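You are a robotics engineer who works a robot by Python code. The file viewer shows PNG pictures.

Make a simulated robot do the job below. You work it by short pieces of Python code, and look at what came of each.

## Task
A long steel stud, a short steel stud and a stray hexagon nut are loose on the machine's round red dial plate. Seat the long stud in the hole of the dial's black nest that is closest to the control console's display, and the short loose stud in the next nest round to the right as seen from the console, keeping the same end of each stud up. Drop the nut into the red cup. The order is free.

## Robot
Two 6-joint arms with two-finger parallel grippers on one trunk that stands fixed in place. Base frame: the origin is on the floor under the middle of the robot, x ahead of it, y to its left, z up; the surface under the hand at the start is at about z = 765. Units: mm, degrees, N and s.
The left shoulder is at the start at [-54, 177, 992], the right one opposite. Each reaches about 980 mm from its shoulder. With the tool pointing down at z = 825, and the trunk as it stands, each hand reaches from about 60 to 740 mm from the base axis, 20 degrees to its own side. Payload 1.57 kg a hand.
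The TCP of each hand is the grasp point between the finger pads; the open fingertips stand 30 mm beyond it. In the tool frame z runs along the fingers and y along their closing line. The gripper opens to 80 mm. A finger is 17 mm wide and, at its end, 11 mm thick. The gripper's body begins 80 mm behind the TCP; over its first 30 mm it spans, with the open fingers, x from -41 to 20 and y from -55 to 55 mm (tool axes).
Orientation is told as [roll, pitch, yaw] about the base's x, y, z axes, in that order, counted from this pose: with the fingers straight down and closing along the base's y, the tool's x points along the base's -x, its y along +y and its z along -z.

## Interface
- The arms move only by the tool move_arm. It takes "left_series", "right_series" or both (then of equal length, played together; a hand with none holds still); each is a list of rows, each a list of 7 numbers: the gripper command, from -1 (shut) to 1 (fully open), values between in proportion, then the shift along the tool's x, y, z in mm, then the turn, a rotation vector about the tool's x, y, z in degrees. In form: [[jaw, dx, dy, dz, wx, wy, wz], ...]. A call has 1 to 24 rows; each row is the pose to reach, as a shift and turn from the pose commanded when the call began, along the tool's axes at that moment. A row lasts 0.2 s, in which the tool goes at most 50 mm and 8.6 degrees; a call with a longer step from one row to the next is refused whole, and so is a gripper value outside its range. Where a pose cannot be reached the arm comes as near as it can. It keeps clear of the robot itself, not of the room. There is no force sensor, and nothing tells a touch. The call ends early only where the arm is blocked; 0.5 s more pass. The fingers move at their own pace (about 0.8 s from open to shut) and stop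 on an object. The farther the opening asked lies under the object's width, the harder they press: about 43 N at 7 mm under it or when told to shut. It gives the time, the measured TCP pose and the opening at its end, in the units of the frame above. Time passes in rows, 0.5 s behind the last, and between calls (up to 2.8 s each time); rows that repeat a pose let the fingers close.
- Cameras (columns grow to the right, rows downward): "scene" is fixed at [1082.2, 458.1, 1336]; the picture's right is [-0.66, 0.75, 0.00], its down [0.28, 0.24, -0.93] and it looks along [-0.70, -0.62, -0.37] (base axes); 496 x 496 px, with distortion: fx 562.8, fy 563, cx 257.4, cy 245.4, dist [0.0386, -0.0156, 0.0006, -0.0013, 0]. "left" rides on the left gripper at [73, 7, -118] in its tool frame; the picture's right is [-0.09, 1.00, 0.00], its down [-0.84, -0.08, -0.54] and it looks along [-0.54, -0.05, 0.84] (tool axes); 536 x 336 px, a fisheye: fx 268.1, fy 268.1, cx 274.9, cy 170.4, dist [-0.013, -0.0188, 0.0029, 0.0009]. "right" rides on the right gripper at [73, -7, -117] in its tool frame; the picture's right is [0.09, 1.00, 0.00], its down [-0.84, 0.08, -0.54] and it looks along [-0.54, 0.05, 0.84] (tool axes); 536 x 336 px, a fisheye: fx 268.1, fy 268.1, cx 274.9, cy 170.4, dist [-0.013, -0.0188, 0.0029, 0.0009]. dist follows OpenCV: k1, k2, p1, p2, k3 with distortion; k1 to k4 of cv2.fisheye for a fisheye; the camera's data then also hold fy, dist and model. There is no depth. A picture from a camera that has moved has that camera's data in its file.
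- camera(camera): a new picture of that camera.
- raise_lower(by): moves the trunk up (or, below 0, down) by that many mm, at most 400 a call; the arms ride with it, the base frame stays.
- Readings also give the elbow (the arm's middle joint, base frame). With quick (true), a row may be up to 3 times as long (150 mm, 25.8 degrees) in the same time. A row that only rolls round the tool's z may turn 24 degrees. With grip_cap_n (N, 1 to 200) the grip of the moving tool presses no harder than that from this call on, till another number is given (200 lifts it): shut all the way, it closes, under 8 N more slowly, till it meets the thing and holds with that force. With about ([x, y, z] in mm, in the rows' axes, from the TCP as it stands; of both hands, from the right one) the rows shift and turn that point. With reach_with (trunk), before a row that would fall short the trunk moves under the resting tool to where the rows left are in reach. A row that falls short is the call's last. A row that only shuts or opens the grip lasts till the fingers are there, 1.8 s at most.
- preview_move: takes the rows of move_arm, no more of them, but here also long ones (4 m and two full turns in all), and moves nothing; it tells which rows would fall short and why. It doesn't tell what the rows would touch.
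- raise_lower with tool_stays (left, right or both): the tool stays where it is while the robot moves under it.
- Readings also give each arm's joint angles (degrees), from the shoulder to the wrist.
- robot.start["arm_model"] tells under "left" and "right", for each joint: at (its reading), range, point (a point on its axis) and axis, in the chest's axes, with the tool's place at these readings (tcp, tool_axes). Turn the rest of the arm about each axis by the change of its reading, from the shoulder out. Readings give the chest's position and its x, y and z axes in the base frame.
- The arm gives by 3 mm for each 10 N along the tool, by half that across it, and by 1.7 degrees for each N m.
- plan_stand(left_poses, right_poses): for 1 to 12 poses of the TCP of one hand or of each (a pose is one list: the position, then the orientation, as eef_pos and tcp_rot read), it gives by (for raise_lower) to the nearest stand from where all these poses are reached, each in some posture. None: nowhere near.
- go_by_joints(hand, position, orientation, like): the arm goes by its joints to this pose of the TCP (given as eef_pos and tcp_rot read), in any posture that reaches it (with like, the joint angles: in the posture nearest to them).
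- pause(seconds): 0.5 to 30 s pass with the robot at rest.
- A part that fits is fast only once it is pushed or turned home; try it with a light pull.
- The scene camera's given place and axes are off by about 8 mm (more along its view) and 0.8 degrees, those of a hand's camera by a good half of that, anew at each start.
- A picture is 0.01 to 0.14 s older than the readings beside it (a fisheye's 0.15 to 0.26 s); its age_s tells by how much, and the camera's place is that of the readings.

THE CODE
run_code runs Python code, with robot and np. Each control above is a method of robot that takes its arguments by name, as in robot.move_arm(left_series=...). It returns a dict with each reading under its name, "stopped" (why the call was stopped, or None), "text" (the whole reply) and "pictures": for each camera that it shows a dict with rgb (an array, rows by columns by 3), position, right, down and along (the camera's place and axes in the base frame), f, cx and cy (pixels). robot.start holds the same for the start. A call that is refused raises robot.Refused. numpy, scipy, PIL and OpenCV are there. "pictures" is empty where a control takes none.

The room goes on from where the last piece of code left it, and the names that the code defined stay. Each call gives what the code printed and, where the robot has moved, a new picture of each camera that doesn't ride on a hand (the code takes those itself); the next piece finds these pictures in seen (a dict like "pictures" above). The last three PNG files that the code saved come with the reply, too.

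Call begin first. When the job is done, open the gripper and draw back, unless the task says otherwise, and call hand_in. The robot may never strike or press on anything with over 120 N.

Request:
begin()

```text
The code runs in /workdir/runs/start0.
clock: 0.0
left_eef_pos: [443.0, 174.4, 1255.2]
left_tcp_rot: [0.0, 0.0, 0.0]
left_gripper_width: 80.0
left_joint angles: [-0.3, 15.6, 0.0, 46.7, 0.0, 81.8, 0.3]
left_elbow: [84.4, 174.5, 1306.6]
right_eef_pos: [389.4, -140.9, 1221.7]
right_tcp_rot: [-0.1, 0.0, 0.0]
right_gripper_width: 80.4
right_joint angles: [-5.5, 1.0, 0.0, 58.7, -0.8, 81.9, 5.6]
right_elbow: [2.9, -177.0, 1329.7]
trunk travel left (down, up): [-275.0, 53.0]
chest position: [-84.3, 0.0, 996.5]
chest axes: [[0.9899, -0.0002, -0.1418], [0.0002, 1.0, 0.0], [0.1418, 0.0, 0.9899]]
at 0 s; pictures: scene
```

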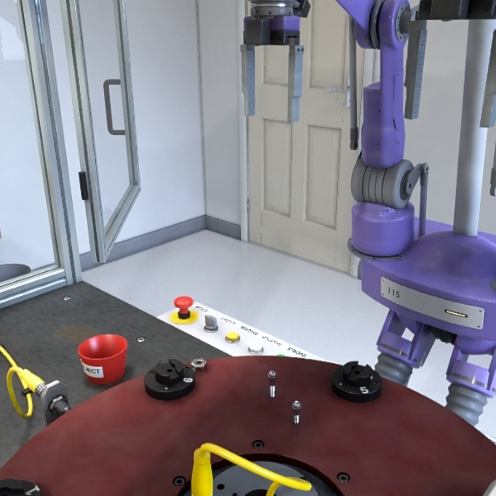

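```python
from PIL import Image
import cv2, json
print({k:v for k,v in robot.start.items() if k not in('pictures',)})
def save(p,name,scale=2):
    im=Image.fromarray(p['rgb']); im=im.resize((im.width*scale,im.height*scale),Image.LANCZOS); im.save(name)
L=robot.camera(camera='left'); R=robot.camera(camera='right')
print(L['text'])
pl=L['pictures']['left']; pr=R['pictures']['right']
print({k:v for k,v in pl.items() if k!='rgb'})
print({k:v for k,v in pr.items() if k!='rgb'})
save(pl,'l.png'); save(pr,'r.png'); save(robot.start['pictures']['scene'],'s.png')
```

```text
{'stopped': None, 'text': 'clock: 0.0\nleft_eef_pos: [443.0, 174.4, 1255.2]\nleft_tcp_rot: [0.0, 0.0, 0.0]\nleft_gripper_width: 80.0\nleft_joint angles: [-0.3, 15.6, 0.0, 46.7, 0.0, 81.8, 0.3]\nleft_elbow: [84.4, 174.5, 1306.6]\nright_eef_pos: [389.4, -140.9, 1221.7]\nright_tcp_rot: [-0.1, 0.0, 0.0]\nright_gripper_width: 80.4\nright_joint angles: [-5.5, 1.0, 0.0, 58.7, -0.8, 81.9, 5.6]\nright_elbow: [2.9, -177.0, 1329.7]\ntrunk travel left (down, up): [-275.0, 53.0]\nchest position: [-84.3, 0.0, 996.5]\nchest axes: [[0.9899, -0.0002, -0.1418], [0.0002, 1.0, 0.0], [0.1418, 0.0, 0.9899]]', 'clock': 0.0, 'left_eef_pos': [443.0, 174.4, 1255.2], 'left_tcp_rot': [0.0, 0.0, 0.0], 'left_gripper_width': 80.0, 'left_joint angles': [-0.3, 15.6, 0.0, 46.7, 0.0, 81.8, 0.3], 'left_elbow': [84.4, 174.5, 1306.6], 'right_eef_pos': [389.4, -140.9, 1221.7], 'right_tcp_rot': [-0.1, 0.0, 0.0], 'right_gripper_width': 80.4, 'right_joint angles': [-5.5, 1.0, 0.0, 58.7, -0.8, 81.9, 5.6], 'right_elbow': [2.9, -177.0, 1329.7], 'trunk travel left (down, up)': [-275.0, 53.0], 'chest position': [-84.3, 0.0, 996.5], 'chest axes': [[0.9899, -0.0002, -0.1418], [0.0002, 1.0, 0.0], [0.1418, 0.0, 0.9899]], 'arm_model': {'left': {'at': [-0.28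, 15.64, 0.0, 46.69, -0.04, 81.85, 0.27], 'range': [[-129.0, 129.0], [-52.0, 84.0], [0.0, 0.0], [28.0, 167.0], [-164.0, 164.0], [-115.0, 115.0], [-172.0, 172.0]], 'point': [[30.0, 176.6, -161.9], [30.0, 176.6, 0.0], [57.8, 176.4, 99.1], [122.5, 176.1, 330.5], [353.1, 175.0, 547.8], [453.1, 174.5, 547.8], [462.3, 174.5, 483.4]], 'axis': [[0.0, 0.0, 1.0], [0.0, 0.0, 0.0], [0.0, 0.0, 0.0], [0.0, 0.0, 0.0], [-1.0, 0.0049, 0.0], [0.0049, 1.0, 0.0007], [-0.1418, 0.0, 0.9899]], 'slides': [False, False, False, False, False, False, False], 'tcp': [484.3, 174.5, 330.0], 'tool_axes': [[-0.9899, 0.0003, -0.1418], [0.0002, 1.0, 0.0001], [0.1418, 0.0, -0.9899]]}, 'right': {'at': [-5.52, 1.04, 0.0, 58.69, -0.79, 81.86, 5.59], 'range': [[-129.0, 129.0], [-52.0, 84.0], [0.0, 0.0], [28.0, 167.0], [-164.0, 164.0], [-115.0, 115.0], [-172.0, 172.0]], 'point': [[30.0, -176.6, -161.9], [30.0, -176.6, 0.0], [31.9, -176.4, 102.9], [36.2, -176.0, 343.1], [305.6, -149.9, 507.8], [405.2, -140.3, 507.8], [414.4, -140.3, 443.4]], 'axis': [[0.0, 0.0, -1.0], [0.0, 0.0, 0.0], [0.0, 0.0, 0.0], [0.0, 0.0, 0.0], [0.9954, 0.0962, 0.0], [-0.0962, 0.9953, -0.0137], [0.1422, 0.0001, -0.9899]], 'slides': [False, False, False, False, False, False, False], 'tcp': [436.4, -140.3, 290.0], 'tool_axes': [[-0.9899, 0.0002, -0.1422], [0.0002, 1.0, 0.0001], [0.1422, 0.0001, -0.9899]]}}}
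taken
{'position': array([ 370.6,  181. , 1371.8]), 'right': array([9.220e-02, 9.957e-01, 6.000e-04]), 'down': array([ 0.8368, -0.0779,  0.542 ]), 'along': array([ 0.5397, -0.0494, -0.8404]), 'f': 268.1, 'cx': 274.9, 'cy': 170.4, 'fy': 268.1, 'dist': array([-0.013 , -0.0188,  0.0029,  0.0009]), 'model': 'fisheye', 'age_s': 0.242}
{'position': array([ 316.5, -147. , 1339.7]), 'right': array([-9.090e-02,  9.959e-01, -9.000e-04]), 'down': array([0.8371, 0.077 , 0.5417]), 'along': array([ 0.5395,  0.0485, -0.8406]), 'f': 268.1, 'cx': 274.9, 'cy': 170.4, 'fy': 268.1, 'dist': array([-0.013 , -0.0188,  0.0029,  0.0009]), 'model': 'fisheye', 'age_s': 0.225}
at 0 s; pictures: l.png, r.png, s.png
```

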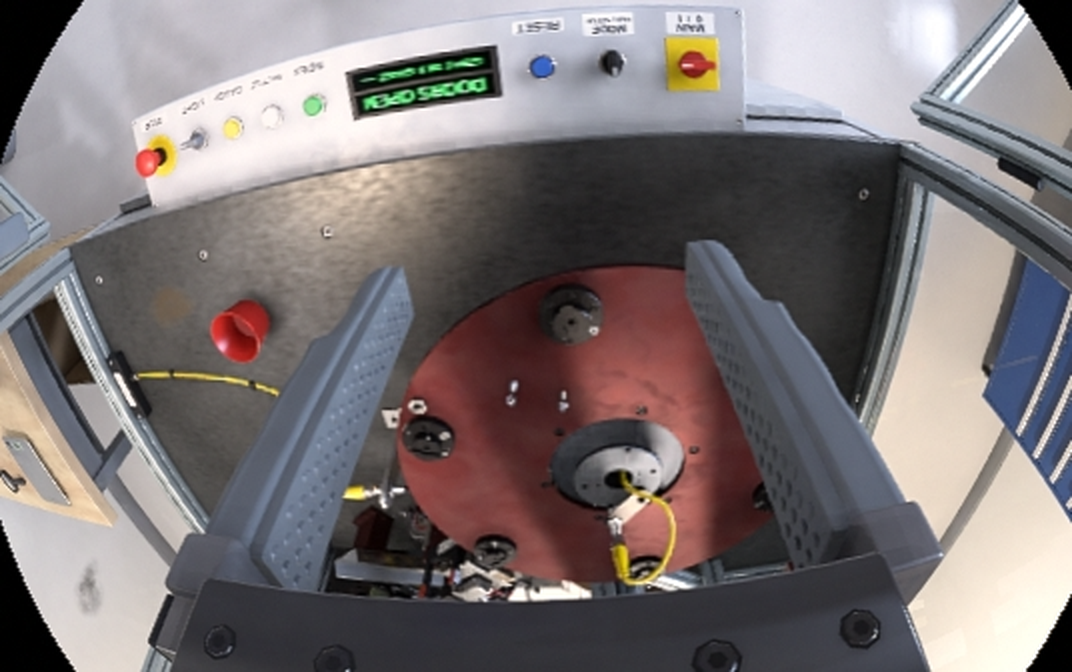

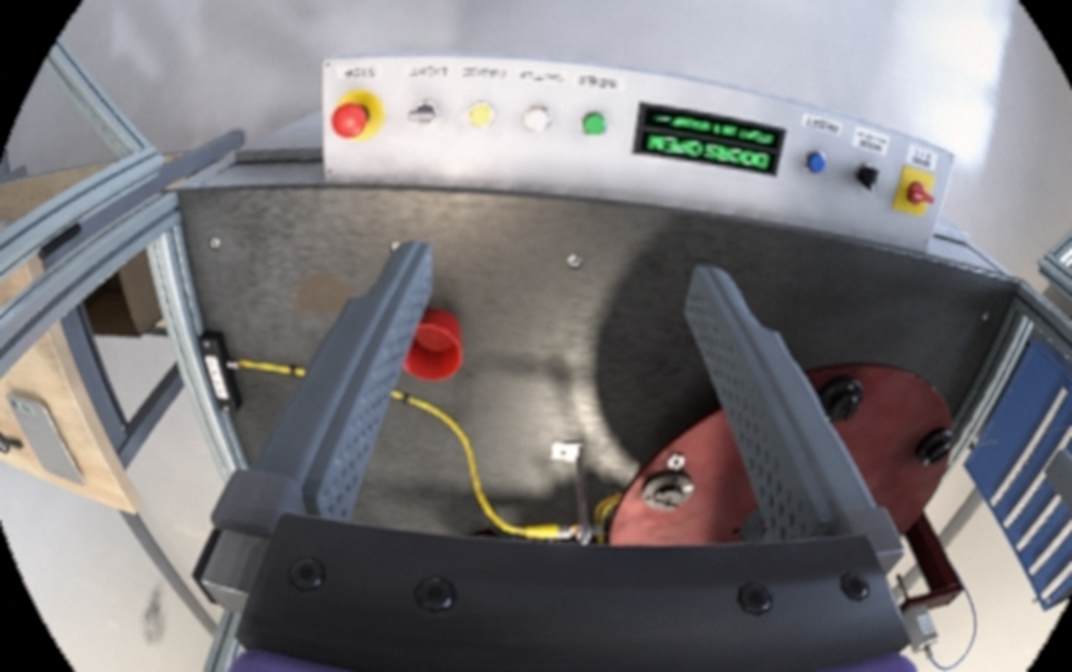

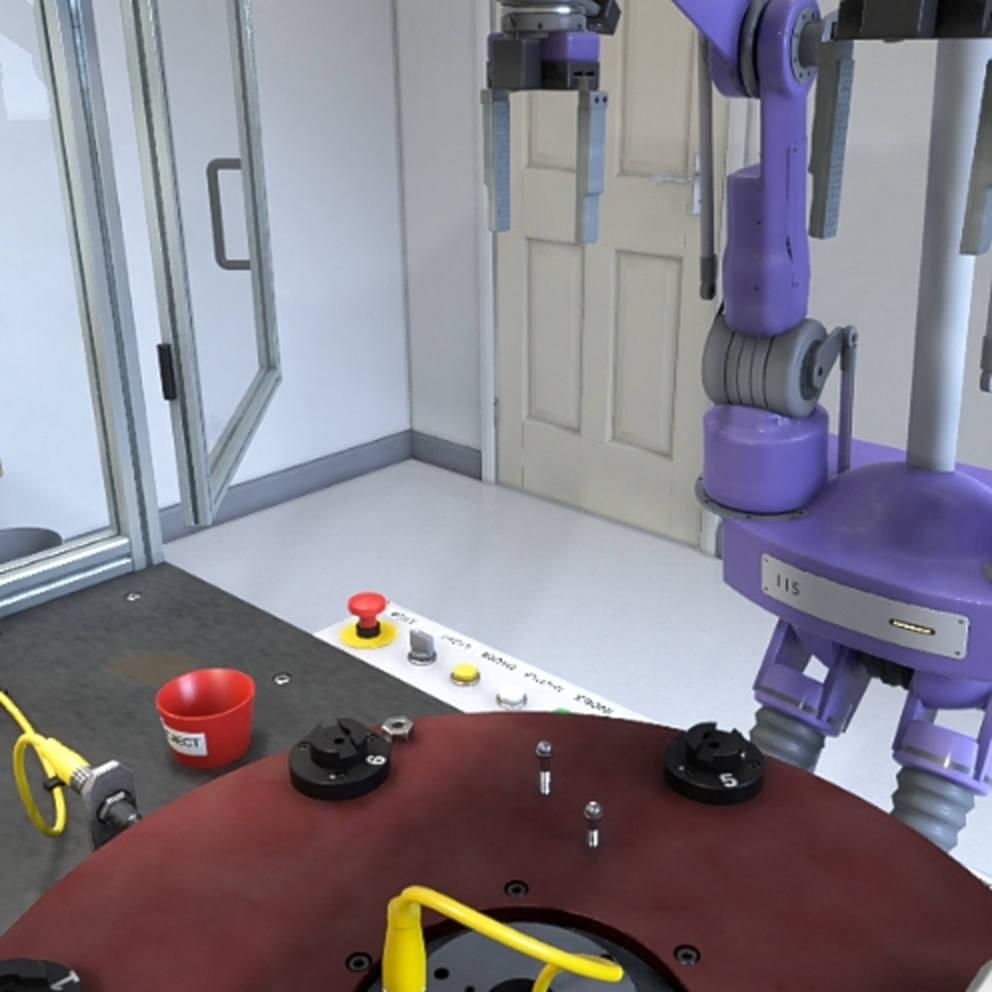

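```python
from scipy.spatial.transform import Rotation as Rot
def ray(p,u,v):
    fx=p['f']; fy=p.get('fy',fx)
    K=np.array([[fx,0,p['cx']],[0,fy,p['cy']],[0,0,1.]])
    pt=np.array([[[u,v]]],float)
    if p.get('model')=='fisheye':
        d=np.array(p['dist'],float)
        x=(u-p['cx'])/fx; y=(v-p['cy'])/fy
        td=np.hypot(x,y); t=td
        for _ in range(20):
            f=t*(1+d[0]*t**2+d[1]*t**4+d[2]*t**6+d[3]*t**8)-td
            df=1+3*d[0]*t**2+5*d[1]*t**4+7*d[2]*t**6+9*d[3]*t**8
            t-=f/df
        c=np.array([np.sin(t)*x/max(td,1e-9),np.sin(t)*y/max(td,1e-9),np.cos(t)])
    else:
        q=cv2.undistortPoints(pt,K,np.array(p['dist'],float))[0,0]
        c=np.array([q[0],q[1],1.])
    w=c[0]*np.array(p['right'])+c[1]*np.array(p['down'])+c[2]*np.array(p['along'])
    return np.array(p['position'],float), w/np.linalg.norm(w)
def proj(p,X):
    X=np.array(X,float)-np.array(p['position'])
    c=np.array([X@np.array(p['right']),X@np.array(p['down']),X@np.array(p['along'])])
    fx=p['f']; fy=p.get('fy',fx); d=np.array(p['dist'],float)
    if p.get('model')=='fisheye':
        r=np.hypot(c[0],c[1]); t=np.arctan2(r,c[2])
        td=t*(1+d[0]*t**2+d[1]*t**4+d[2]*t**6+d[3]*t**8)
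        return np.array([p['cx']+fx*td*c[0]/max(r,1e-9),p['cy']+fy*td*c[1]/max(r,1e-9)])
    x,y=c[0]/c[2],c[1]/c[2]; r2=x*x+y*y
    k=1+d[0]*r2+d[1]*r2**2+d[4]*r2**3
    xd=x*k+2*d[2]*x*y+d[3]*(r2+2*x*x); yd=y*k+d[2]*(r2+2*y*y)+2*d[3]*x*y
    return np.array([p['cx']+fx*xd,p['cy']+fy*yd])
def tri(obs):
    A=np.zeros((3,3));b=np.zeros(3);rs=[]
    for p,u,v in obs:
        o,d=ray(p,u,v); M=np.eye(3)-np.outer(d,d); A+=M; b+=M@o; rs.append((o,d))
    X=np.linalg.solve(A,b)
    return X,[float(np.linalg.norm(np.cross(X-o,d))) for o,d in rs]
def onz(p,u,v,z):
    o,d=ray(p,u,v); return o+d*(z-o[2])/d[2]
ps=robot.start['pictures']['scene']
print({k:v for k,v in ps.items() if k!='rgb'})
np.set_printoptions(precision=1,suppress=True)
h=lambda a:(a+0.5)/2-0.5
for n,o in dict(nest5=[(ps,716,742),(pl,571,322),(pr,843,398)],nest6=[(ps,340,740),(pl,426,438),(pr,667,491)],nut=[(ps,398,726),(pl,417,406),(pr,677,462)],
   longtop=[(ps,544,748),(pl,511,400)],longbot=[(ps,545,793),(pl,514,384)],shorttop=[(ps,593,810),(pl,563,407)],shortbot=[(ps,593,846),(pl,563,394)],cup=[(ps,205,692),(pl,236,338),(pr,433,352)],estop=[(ps,367,600),(pl,148,162),(pr,350,120)],green=[(pl,314,104),(pr,594,123)],disp=[(pl,424,81),(pr,708,139)]).items():
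    X,e=tri([(p,h(u),h(v)) for p,u,v in o]); print(n,X,np.array(e))
```

```text
{'position': array([1082.2,  458.1, 1336. ]), 'right': array([-0.6612,  0.7502,  0.    ]), 'down': array([ 0.2753,  0.2427, -0.9302]), 'along': array([-0.6979, -0.6151, -0.367 ]), 'f': 562.8, 'cx': 257.4, 'cy': 245.4, 'fy': 563.0, 'dist': array([ 0.0386, -0.0156,  0.0006, -0.0013,  0.    ]), 'model': 'radial', 'age_s': 0.107}
nest5 [602.4 179.6 968.2] [5.7 8.1 6.2]
nest6 [736.4  17.  966.1] [1.9 2.7 1.5]
nut [696.7  19.  959.4] [5.2 5.3 0.4]
longtop [680.7 119.6 980.4] [4.9 4.9]
longbot [682.5 121.4 953. ] [5.6 5.6]
shorttop [699.1 167.5 973.9] [5.2 5.2]
shortbot [699.9 168.2 952.6] [5.6 5.6]
cup [ 656.5 -250.2  854.6] [2.6 5.5 3.4]
estop [ 406.8 -343.6  809.7] [3.6 2.8 1.4]
green [403.3 -94.1 780.6] [0.8 0.8]
disp [405.4  35.9 761.5] [1.7 1.7]
at 0 s; pictures: none, as the robot has not moved
```

```python
R0=np.diag([-1.,1,-1])
def Rm(rpy): return Rot.from_euler('xyz',rpy,degrees=True).as_matrix()@R0
def rpy_of(R): return Rot.from_matrix(R@R0.T).as_euler('xyz',degrees=True)
cmd={s:dict(p=np.array(robot.start[s+'_eef_pos'],float),R=Rm(robot.start[s+'_tcp_rot']),g=1.0) for s in('left','right')}
last=robot.start
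def rows_to(s,p,R,g,step=40,astep=7,hold=0,n=None):
    c=cmd[s]; dp=c['R'].T@(np.array(p,float)-c['p']); rv=Rot.from_matrix(c['R'].T@R).as_rotvec(degrees=True)
    if n is None: n=max(1,int(np.ceil(max(np.linalg.norm(dp)/step,np.linalg.norm(rv)/astep))))
    rows=[[g]+list(dp*k/n)+list(rv*k/n) for k in range(1,n+1)]
    return rows+[rows[-1]]*hold
def go(s,p=None,rpy=None,g=None,step=35,astep=7,hold=0,R=None,verbose=True,**kw):
    global last
    c=cmd[s]
    p=c['p'].copy() if p is None else np.array(p,float)
    if R is None: R=c['R'].copy() if rpy is None else Rm(rpy)
    g=c['g'] if g is None else g
    while True:
        rows=rows_to(s,p,R,g,step,astep,hold)
        part=[[float(x) for x in r] for r in rows[:24]]
        r=robot.move_arm(**{s+'_series':part},**kw); last=r
        e=np.array(part[-1]); c['p']=c['p']+c['R']@e[1:4]; c['R']=c['R']@Rot.from_rotvec(e[4:7],degrees=True).as_matrix(); c['g']=g
        if r['stopped']:
            print('STOPPED',r['text']); c['p']=np.array(r[s+'_eef_pos'],float); c['R']=Rm(r[s+'_tcp_rot']); break
        if len(rows)-hold<=24: break
    if verbose: print(s,'at',r[s+'_eef_pos'],r[s+'_tcp_rot'],'w',r[s+'_gripper_width'],'cmd',c['p'],'t',r['clock'])
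    return r
def prev(s,p,rpy):
    rows=rows_to(s,p,Rm(rpy),1.0,n=6)
    r=robot.preview_move(**{s+'_series':[[float(x) for x in q] for q in rows]}); print(s,p,rpy,r['text'])
for p in [(620,150,1080),(682,121,990),(700,168,985),(736,17,1000),(602,180,1000),(697,19,980),(656,-250,900)]:
    prev('left',p,[0,0,0])
for p in [(736,17,1000),(697,19,980),(656,-250,900)]:
    prev('right',p,[0,0,0])
```

```text
left (620, 150, 1080) [0, 0, 0] every row is in reach
left (682, 121, 990) [0, 0, 0] left hand would fall short: row 6 (row 6: the arm is stretched; short by 52.0 mm and 0.0 degrees; the last pose is in reach with the trunk moved by 50.0 mm; with reach_with the robot looks for a place from which the rows are in reach)
left (700, 168, 985) [0, 0, 0] left hand would fall short: row 5, 6 (row 5: the arm is stretched; short by 27.0 mm and 0.0 degrees; the last pose is in reach with the trunk moved by 50.0 mm; with reach_with the robot looks for a place from which the rows are in reach)
left (736, 17, 1000) [0, 0, 0] left hand would fall short: row 4, 5, 6 (row 4: the arm is stretched; short by 70.0 mm and 0.0 degrees; no clear posture reaches the last pose from here; with reach_with the robot looks for a place from which the rows are in reach)
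left (602, 180, 1000) [0, 0, 0] every row is in reach
left (697, 19, 980) [0, 0, 0] left hand would fall short: row 5, 6 (row 5: the arm is stretched; short by 47.0 mm and 0.0 degrees; the last pose is in reach with the trunk moved by 50.0 mm; with reach_with the robot looks for a place from which the rows are in reach)
left (656, -250, 900) [0, 0, 0] left hand would fall short: row 5, 6 (row 5: the arm is stretched; short by 77.0 mm and 0.0 degrees; no clear posture reaches the last pose from here; with reach_with the robot looks for a place from which the rows are in reach)
right (736, 17, 1000) [0, 0, 0] right hand would fall short: row 4, 5, 6 (row 4: the arm is stretched; short by 17.0 mm and 0.0 degrees; no clear posture reaches the last pose from here; with reach_with the robot looks for a place from which the rows are in reach)
right (697, 19, 980) [0, 0, 0] right hand would fall short: row 5, 6 (row 5: the arm is stretched; short by 27.0 mm and 0.0 degrees; no clear posture reaches the last pose from here; it does with the tool turned by [0.0, -30.0, 0.0] degrees about the base axes; with reach_with the robot looks for a place from which the rows are in reach)
right (656, -250, 900) [0, 0, 0] every row is in reach
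at 0 s; pictures: scene
```

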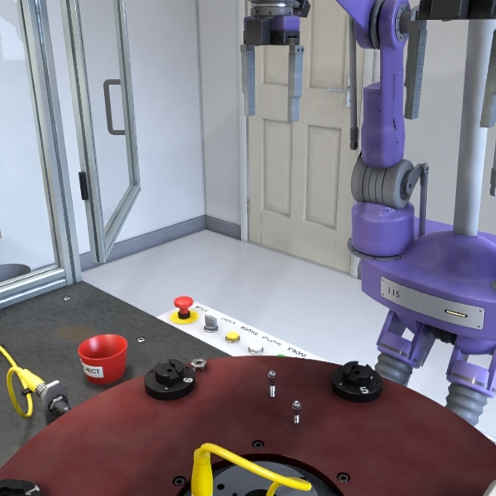

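```python
for s in('left','right'):
  for pitch in (0,-10,-20,-30,-45):
    out=[]
    for p in [(682,121,995),(700,168,990),(736,17,1010),(736,17,1060),(602,180,1010),(697,19,980),(656,-250,900)]:
        try:
            r=robot.plan_stand(**{s+'_poses':[list(p)+[0,pitch,0]]})
            out.append(r.get('by',r['text']))
        except robot.Refused as e: out.append(str(e))
    print(s,pitch,out)
print(r)
```

```text
left 0 [None, None, None, None, 0.0, None, None]
left -10 [None, None, None, None, 0.0, None, None]
left -20 [0.0, 0.0, None, None, 0.0, 0.0, None]
left -30 [0.0, 0.0, None, None, 0.0, 0.0, None]
left -45 [0.0, 0.0, 0.0, 0.0, 0.0, 0.0, 0.0]
right 0 [None, None, None, None, None, None, None]
right -10 [None, None, None, None, None, None, 0.0]
right -20 [None, None, None, None, None, None, 0.0]
right -30 [0.0, None, None, None, None, 0.0, 0.0]
right -45 [0.0, 0.0, 0.0, 0.0, 0.0, 0.0, 0.0]
{'stopped': None, 'text': 'by: 0.0', 'by': 0.0, 'pictures': {}}
at 0 s; pictures: scene
```

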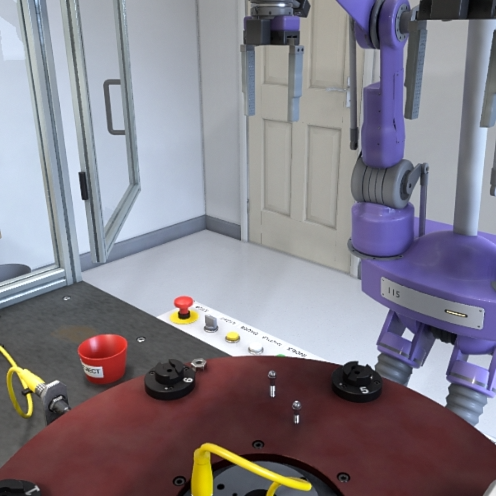

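```python
shots=[]
def snap(s,name=None,scale=2):
    p=robot.camera(camera=s)['pictures'][s]
    if s!='scene':
        p['tcp']=np.array(last[s+'_eef_pos']); p['rot']=np.array(last[s+'_tcp_rot']); p['cmdp']=cmd[s]['p'].copy(); p['cmdR']=cmd[s]['R'].copy(); p['w']=last[s+'_gripper_width']
    p['cam']=s; shots.append(p)
    if name: save(p,name,scale)
    print('shot',len(shots)-1,s)
    return p
def crop(p,u,v,r,name,scale=8,rv=None,grid=True,marks=()):
    rv=rv or r
    u0,v0=int(round(u))-r,int(round(v))-rv
    im=Image.fromarray(p['rgb']).crop((u0,v0,u0+2*r,v0+2*rv)).resize((2*r*scale,2*rv*scale),Image.BICUBIC)
    a=np.array(im)
    if grid:
        for x in range((u0//10+1)*10,u0+2*r,10):
            X=int((x-u0+0.5)*scale); cv2.line(a,(X,0),(X,8),(0,255,0),1); cv2.putText(a,str(x),(X-12,20),cv2.FONT_HERSHEY_SIMPLEX,0.38,(0,255,0),1)
        for y in range((v0//10+1)*10,v0+2*rv,10):
            Y=int((y-v0+0.5)*scale); cv2.line(a,(0,Y),(8,Y),(0,255,0),1); cv2.putText(a,str(y),(10,Y+4),cv2.FONT_HERSHEY_SIMPLEX,0.38,(0,255,0),1)
    for m in marks:
        cv2.circle(a,(int((m[0]-u0+0.5)*scale),int((m[1]-v0+0.5)*scale)),2,(0,255,255),-1)
    if name: Image.fromarray(a).save(name)
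    return a
go('left',(480,160,1150),[0,0,0])
go('left',(610,130,1070),[0,-5,0])
robot.pause(seconds=0.5)
a=snap('left','l.png')
print(last['text'])
```

```text
left at [480.3, 160.6, 1148.6] [0.0, 0.1, 0.0] w 80.0 cmd [ 480.  160. 1150.] t 1.2
left at [609.6, 129.2, 1070.3] [0.0, -4.9, 0.1] w 80.0 cmd [ 610.  130. 1070.] t 2.7
shot 0 left
clock: 2.7
left_eef_pos: [609.6, 129.2, 1070.3]
left_tcp_rot: [0.0, -4.9, 0.1]
left_gripper_width: 80.0
left_joint angles: [-4.5, 35.3, 0.0, 70.8, -0.9, 77.1, 4.6]
left_elbow: [183.6, 160.6, 1241.2]
right_eef_pos: [389.6, -140.8, 1221.7]
right_tcp_rot: [-0.1, 0.0, 0.0]
right_gripper_width: 80.4
right_joint angles: [-5.5, 1.0, 0.0, 58.7, -0.8, 81.8, 5.6]
right_elbow: [2.9, -177.0, 1329.7]
left joints allow a turn about the tool's z of: [170.0, -160.0]
trunk travel left (down, up): [-275.0, 53.0]
chest position: [-84.2, 0.0, 996.5]
chest axes: [[0.9899, 0.0, -0.142], [0.0, 1.0, 0.0], [0.142, 0.0, 0.9899]]
at 3 s; pictures: scene, l.png
```

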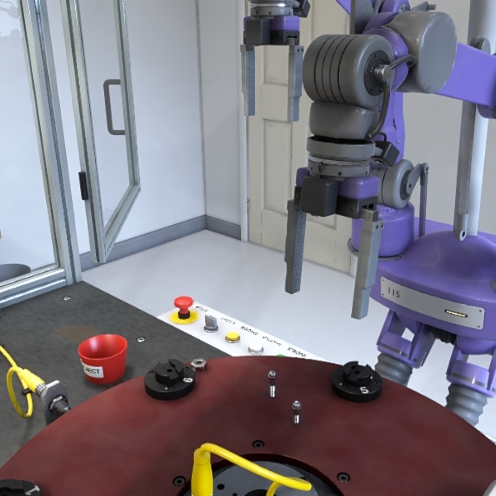

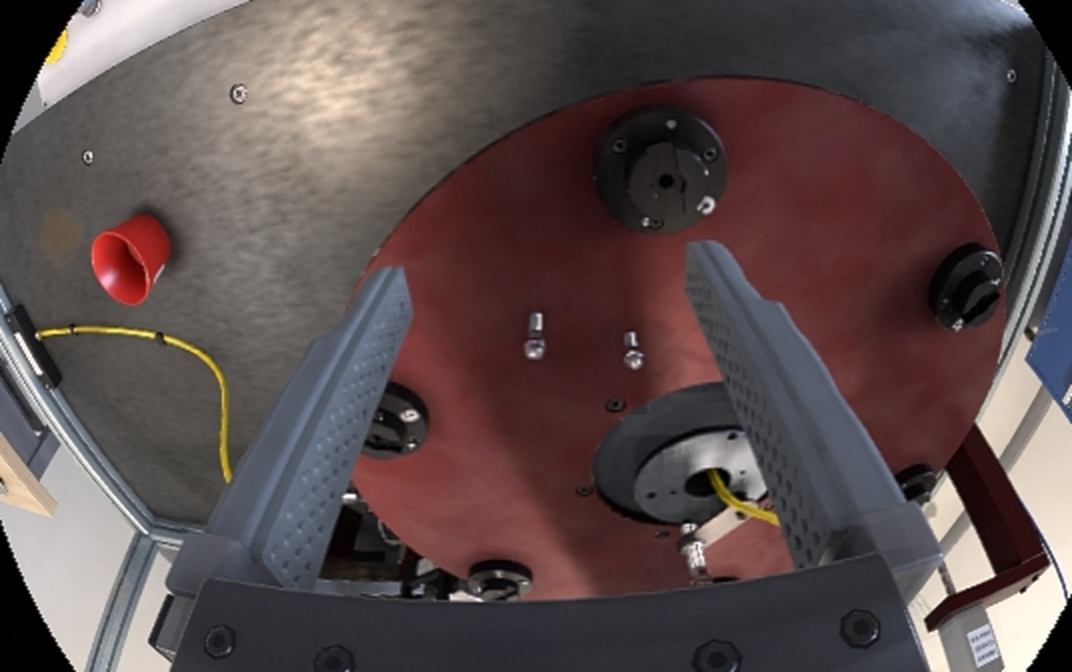

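```python
crop(a,292,170,40,'c1.png',scale=12,rv=25)
crop(a,331,86,40,'c2.png',scale=10)
crop(seen['scene'],270,392,125,'c3.png',scale=5,rv=45)
```

```text
at 3 s; pictures: c1.png, c2.png, c3.png
```

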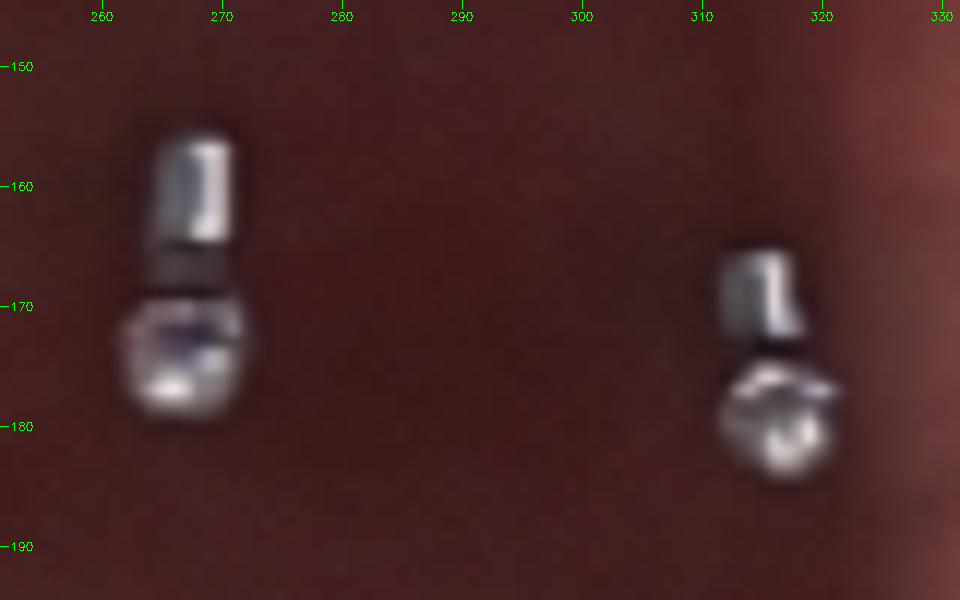

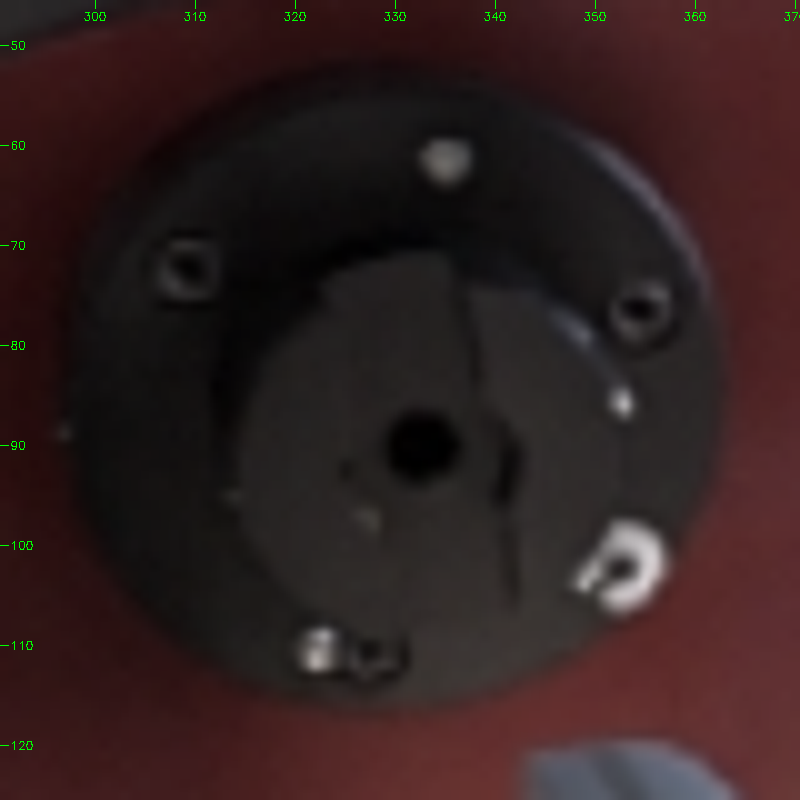

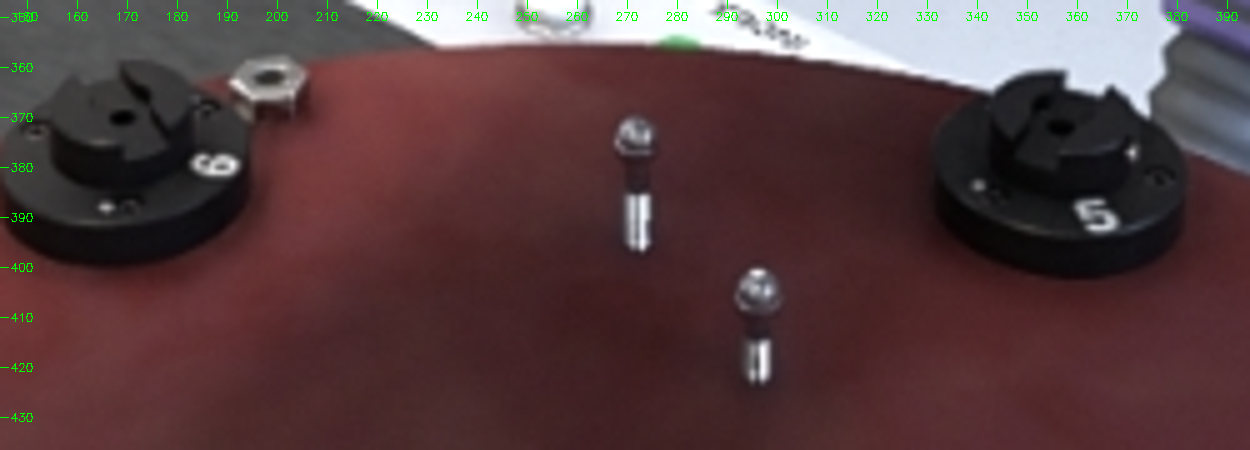

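```python
print('plug top',tri([(ps,204,447),(pl,315,292)]))
go('left',(650,135,1040),[0,-25,0]); robot.pause(seconds=0.5)
a=snap('left','l1.png')
go('left',(670,140,1030),[0,-40,0]); robot.pause(seconds=0.5)
b=snap('left','l2.png')
print(last['text'])
```

```text
plug top (array([ 876.8,  223.7, 1069.4]), [4.5237996010782275, 4.523799601078317])
left at [648.1, 136.3, 1038.9] [-0.2, -25.0, 0.1] w 80.0 cmd [ 650.  135. 1040.] t 4.3
shot 1 left
left at [669.5, 140.1, 1029.8] [-0.2, -40.0, 0.1] w 80.0 cmd [ 670.  140. 1030.] t 5.8
shot 2 left
clock: 5.8
left_eef_pos: [669.5, 140.1, 1029.8]
left_tcp_rot: [-0.2, -40.0, 0.1]
left_gripper_width: 80.0
left_joint angles: [-3.8, 22.6, 0.0, 95.6, -4.0, 41.8, 5.6]
left_elbow: [121.3, 167.8, 1287.2]
right_eef_pos: [389.3, -140.8, 1221.8]
right_tcp_rot: [-0.1, 0.0, 0.0]
right_gripper_width: 80.4
right_joint angles: [-5.5, 1.0, 0.0, 58.7, -0.8, 81.9, 5.6]
right_elbow: [2.9, -177.0, 1329.7]
left joints allow a turn about the tool's z of: [170.0, -160.0]
trunk travel left (down, up): [-275.0, 53.0]
chest position: [-84.4, 0.1, 996.4]
chest axes: [[0.9899, 0.0, -0.1418], [0.0, 1.0, -0.0001], [0.1418, 0.0001, 0.9899]]
at 6 s; pictures: scene, l1.png, l2.png
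```

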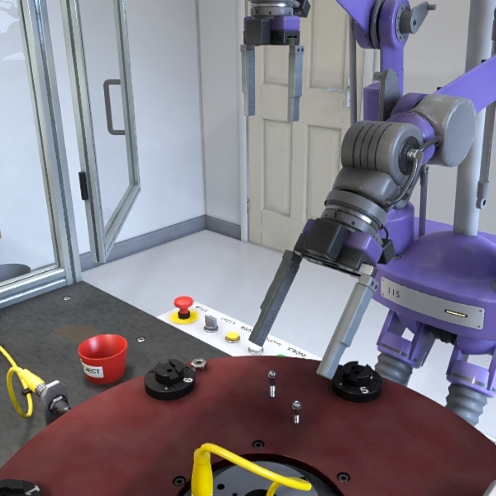

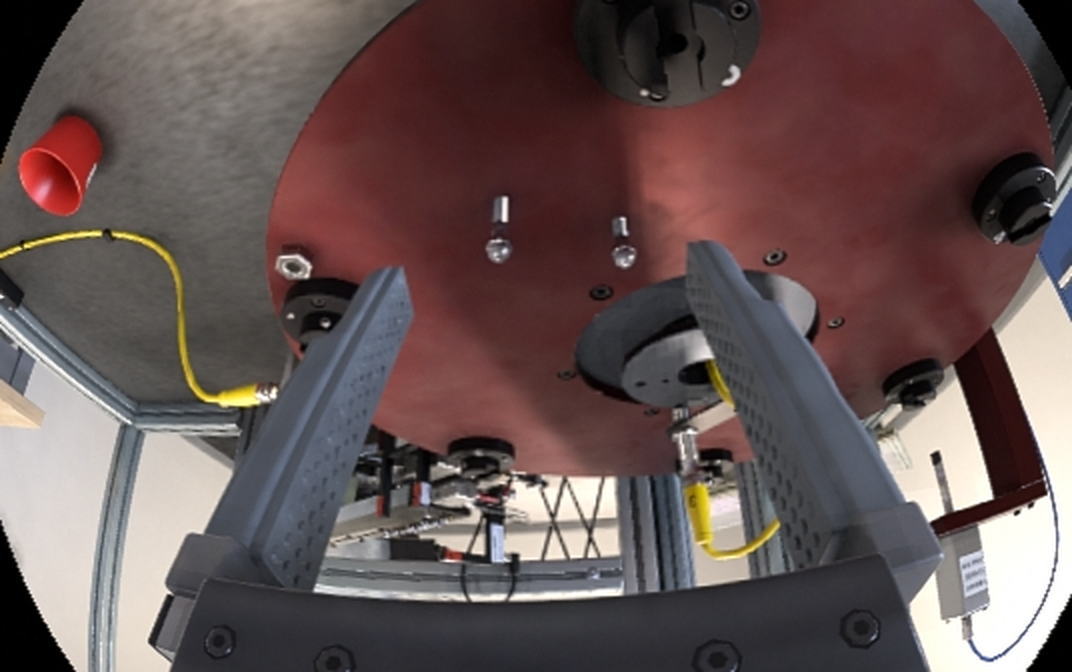

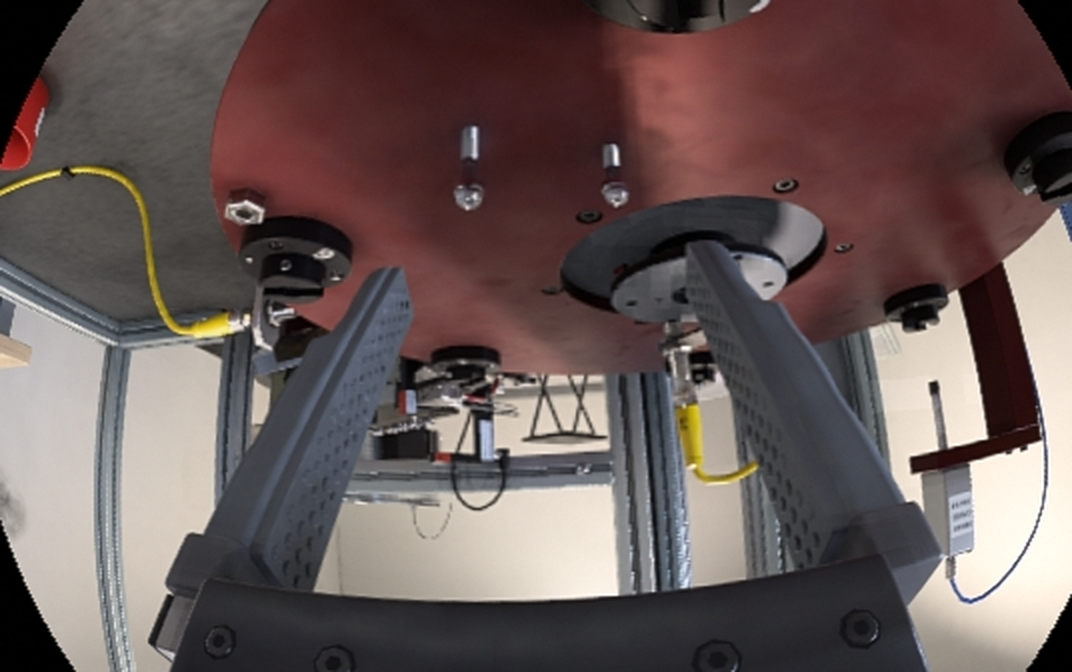

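```python
crop(b,270,84,55,'c1.png',scale=10,rv=30)
crop(a,280,116,48,'c2.png',scale=12,rv=26)
crop(b,145,125,45,'c3.png',scale=10,rv=40)
```

```text
at 6 s; pictures: c1.png, c2.png, c3.png
```

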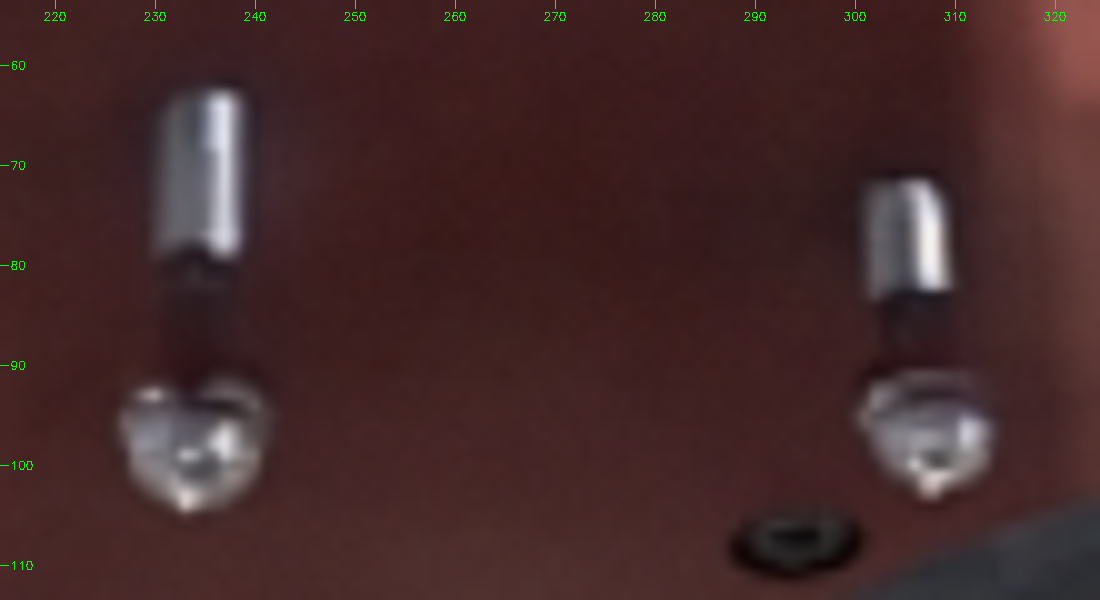

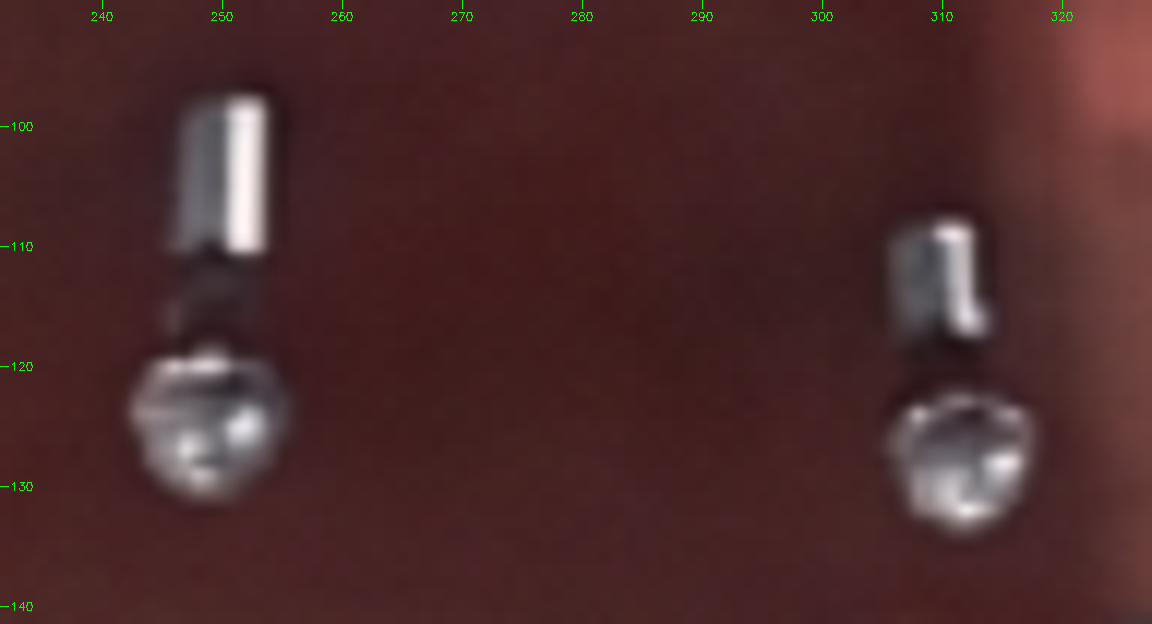

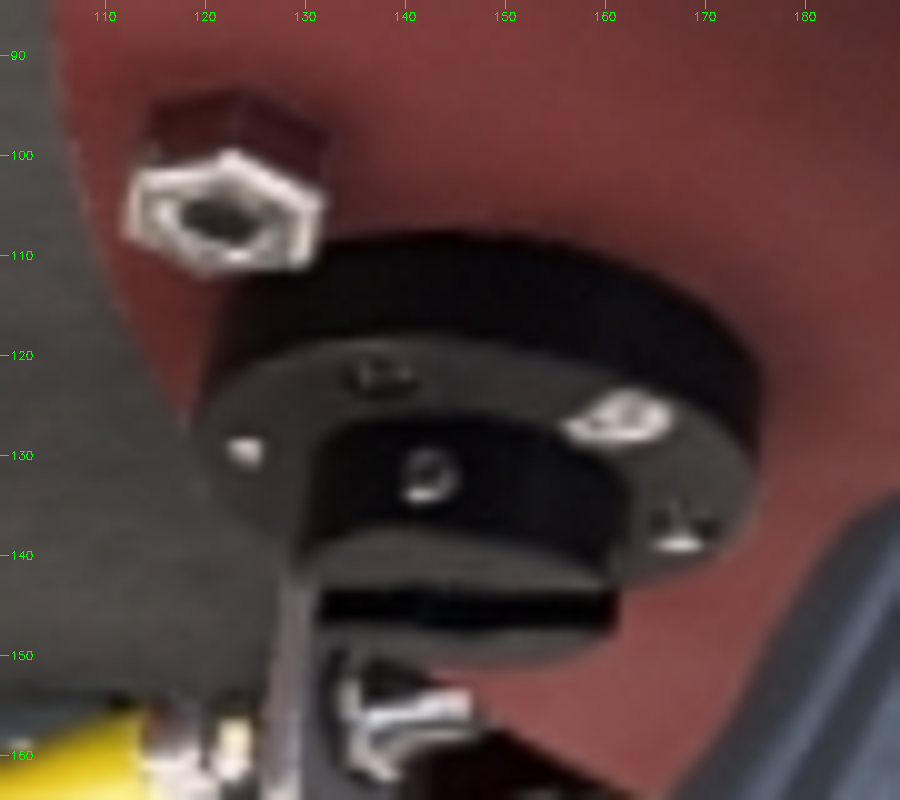

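```python
poses=[((640,150,1050),(0,-15,0)),((600,190,1045),(0,0,0)),((610,185,1045),(0,-10,30)),((640,200,1045),(0,-20,45)),((620,160,1045),(0,-10,-30)),((640,130,1045),(0,-20,-50)),
((660,70,1045),(0,-20,-40)),((680,40,1040),(0,-25,-15)),((640,60,1080),(0,-10,0)),((640,120,1060),(15,-15,0)),((640,160,1060),(-15,-15,0))]
for p,r in poses:
    rr=robot.preview_move(left_series=[[float(x) for x in q] for q in rows_to('left',p,Rm(r),1.0,n=4)])
    if 'every row' not in rr['text']: print('skip',p,r,rr['text']); continue
    go('left',p,r); robot.pause(seconds=0.5); snap('left')
def sheet(idx,name,cols=3):
    ims=[shots[i]['rgb'].copy() for i in idx]
    for i,m in zip(idx,ims): cv2.putText(m,str(i),(5,20),cv2.FONT_HERSHEY_SIMPLEX,0.7,(0,255,0),2)
    while len(ims)%cols: ims.append(np.zeros_like(ims[0]))
    Image.fromarray(np.vstack([np.hstack(ims[k:k+cols]) for k in range(0,len(ims),cols)])).save(name)
sheet(range(3,len(shots)),'sheet.png')
```

```text
left at [639.9, 149.6, 1049.8] [-0.2, -15.1, 0.0] w 80.0 cmd [ 640.  150. 1050.] t 7.5
shot 3 left
left at [599.1, 189.3, 1044.1] [0.0, 0.1, -0.1] w 80.0 cmd [ 600.  190. 1045.] t 9.0
shot 4 left
left at [609.4, 184.7, 1045.0] [-0.2, -10.1, 29.9] w 80.0 cmd [ 610.  185. 1045.] t 10.9
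shot 5 left
left at [639.6, 199.3, 1045.0] [0.2, -19.9, 44.9] w 80.0 cmd [ 640.  200. 1045.] t 12.4
shot 6 left
left at [617.9, 159.2, 1044.0] [0.0, -9.9, -30.1] w 80.0 cmd [ 620.  160. 1045.] t 15.5
shot 7 left
left at [640.2, 128.9, 1045.8] [0.0, -19.9, -50.2] w 80.0 cmd [ 640.  130. 1045.] t 17.1
shot 8 left
left at [659.9, 70.8, 1043.6] [-0.2, -19.7, -39.8] w 80.0 cmd [ 660.   70. 1045.] t 18.5
shot 9 left
left at [679.5, 40.9, 1040.6] [-0.4, -25.0, -14.7] w 80.0 cmd [ 680.   40. 1040.] t 20.2
shot 10 left
left at [638.6, 59.9, 1079.8] [0.1, -10.2, 0.1] w 80.0 cmd [ 640.   60. 1080.] t 21.9
shot 11 left
left at [640.5, 121.7, 1059.1] [15.0, -15.0, 0.1] w 80.0 cmd [ 640.  120. 1060.] t 23.5
shot 12 left
left at [639.5, 158.8, 1059.3] [-15.0, -15.0, -0.2] w 80.0 cmd [ 640.  160. 1060.] t 25.4
shot 13 left
at 26 s; pictures: scene, sheet.png
```

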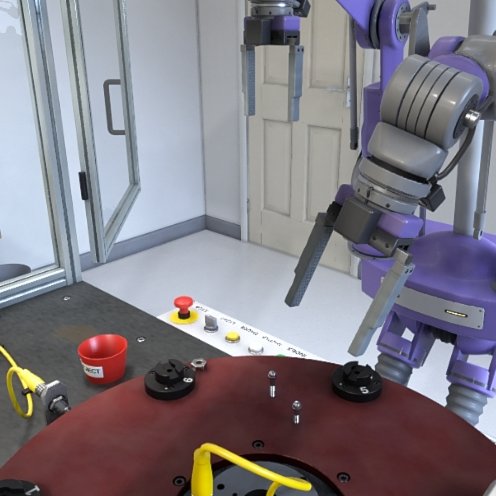

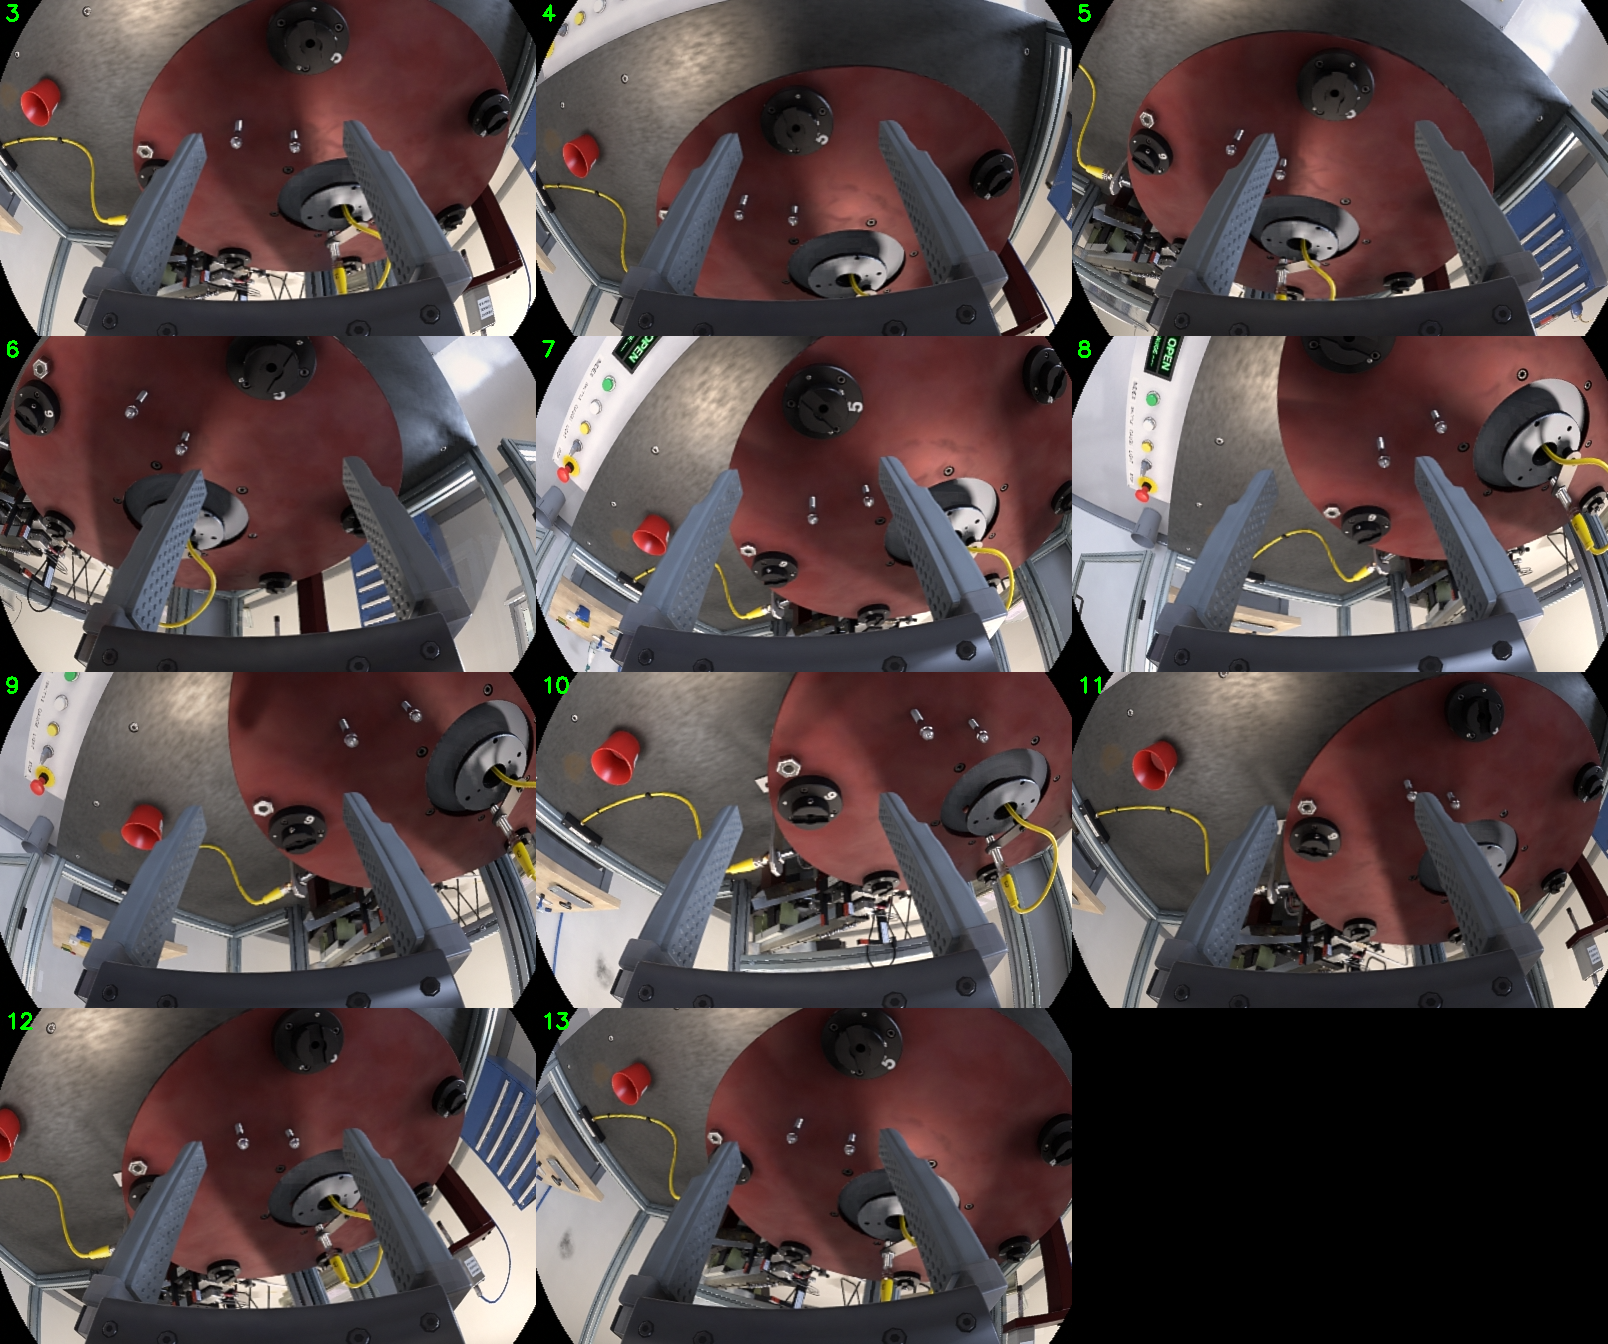

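```python
def projN(p,X):
    X=np.asarray(X,float)-np.array(p['position'])
    c=np.stack([X@np.array(p['right']),X@np.array(p['down']),X@np.array(p['along'])],-1)
    fx=p['f']; fy=p.get('fy',fx); d=np.array(p['dist'],float)
    if p.get('model')=='fisheye':
        r=np.maximum(np.hypot(c[...,0],c[...,1]),1e-9); t=np.arctan2(r,c[...,2])
        td=t*(1+d[0]*t**2+d[1]*t**4+d[2]*t**6+d[3]*t**8)
        return np.stack([p['cx']+fx*td*c[...,0]/r,p['cy']+fy*td*c[...,1]/r],-1)
    x,y=c[...,0]/c[...,2],c[...,1]/c[...,2]; r2=x*x+y*y
    k=1+d[0]*r2+d[1]*r2**2+d[4]*r2**3
    xd=x*k+2*d[2]*x*y+d[3]*(r2+2*x*x); yd=y*k+d[2]*(r2+2*y*y)+2*d[3]*x*y
    return np.stack([p['cx']+fx*xd,p['cy']+fy*yd],-1)
def ortho(p,C,half=12,res=0.2,halfy=None):
    # image up=+x, image left=+y
    halfy=halfy or half
    n=int(round(half/res)); m=int(round(halfy/res)); gx=np.arange(-n,n+1)*res; gy=np.arange(-m,m+1)*res
    X=np.zeros((2*n+1,2*m+1,3)); X[...,0]=C[0]-gx[:,None]; X[...,1]=C[1]-gy[None,:]; X[...,2]=C[2]
    uv=projN(p,X).astype(np.float32)
    return cv2.remap(p['rgb'],uv[...,0],uv[...,1],cv2.INTER_CUBIC)
def camR(p): return np.stack([p['right'],p['down'],p['along']],1)
for p in shots[:4]:
    R=Rm(p['rot']); print(R.T@(p['position']-p['tcp']), np.round(R.T@camR(p),4).tolist())
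s=shots
F={}
F['H5']=tri([(s[0],332.7,90),(s[1],h(677),h(43)),(s[3],310,43),(s[4],796-536,128),(s[7],823-536,410-336)])
F['A']=tri([(s[0],h(615),h(404)),(s[1],h(600),h(292)),(s[2],294.3,107.5),(s[6],157,465-336)])
F['D']=tri([(s[1],h(774),h(257)),(s[2],h(786),h(185)),(s[4],871-536,222),(s[7],950-536,470-336)])
F['nut']=tri([(s[1],h(294),h(266)),(s[2],122,106.5),(s[6],40,368-336),(s[9],263,807-672),(s[10],789-536,768-672)])
F['T1']=tri([(s[0],h(238),h(93)),(s[4],624-536,78),(s[7],655-536,450-336),(s[9],133,727-672)])
for k,v in F.items(): print(k,v[0],np.array(v[1]))
ims=[ortho(s[i],(730,150,950),half=170,res=0.7,halfy=180) for i in (0,4,7,10,6,11)]
Image.fromarray(np.vstack([np.hstack(ims[:3]),np.hstack(ims[3:])])).save('o.png')
```

```text
[  73.7    7.9 -114.7] [[-0.0933, -0.8361, -0.5406], [0.9956, -0.0767, -0.0533], [0.0031, -0.5432, 0.8396]]
[  73.1    6.  -118.1] [[-0.0929, -0.8352, -0.5421], [0.9957, -0.0782, -0.05], [-0.0007, -0.5445, 0.8388]]
[  73.8    7.4 -115.9] [[-0.0914, -0.8363, -0.5406], [0.9958, -0.0764, -0.0503], [0.0008, -0.5428, 0.8398]]
[  72.5    7.9 -117.1] [[-0.0919, -0.8362, -0.5407], [0.9957, -0.0765, -0.0511], [0.0014, -0.5432, 0.8396]]
H5 [608.  179.1 967.8] [0.5 2.5 0.6 2.3 1.5]
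A [767.9 156.5 936.8] [1.1 0.6 1.5 2.5]
D [741.  249.5 942.3] [0.5 2.3 3.9 2. ]
nut [695.9  16.9 960.2] [2.  2.2 6.  3.9 3.5]
T1 [ 553.1 -100.9  804. ] [2.2 2.9 2.1 3.5]
at 26 s; pictures: o.png
```

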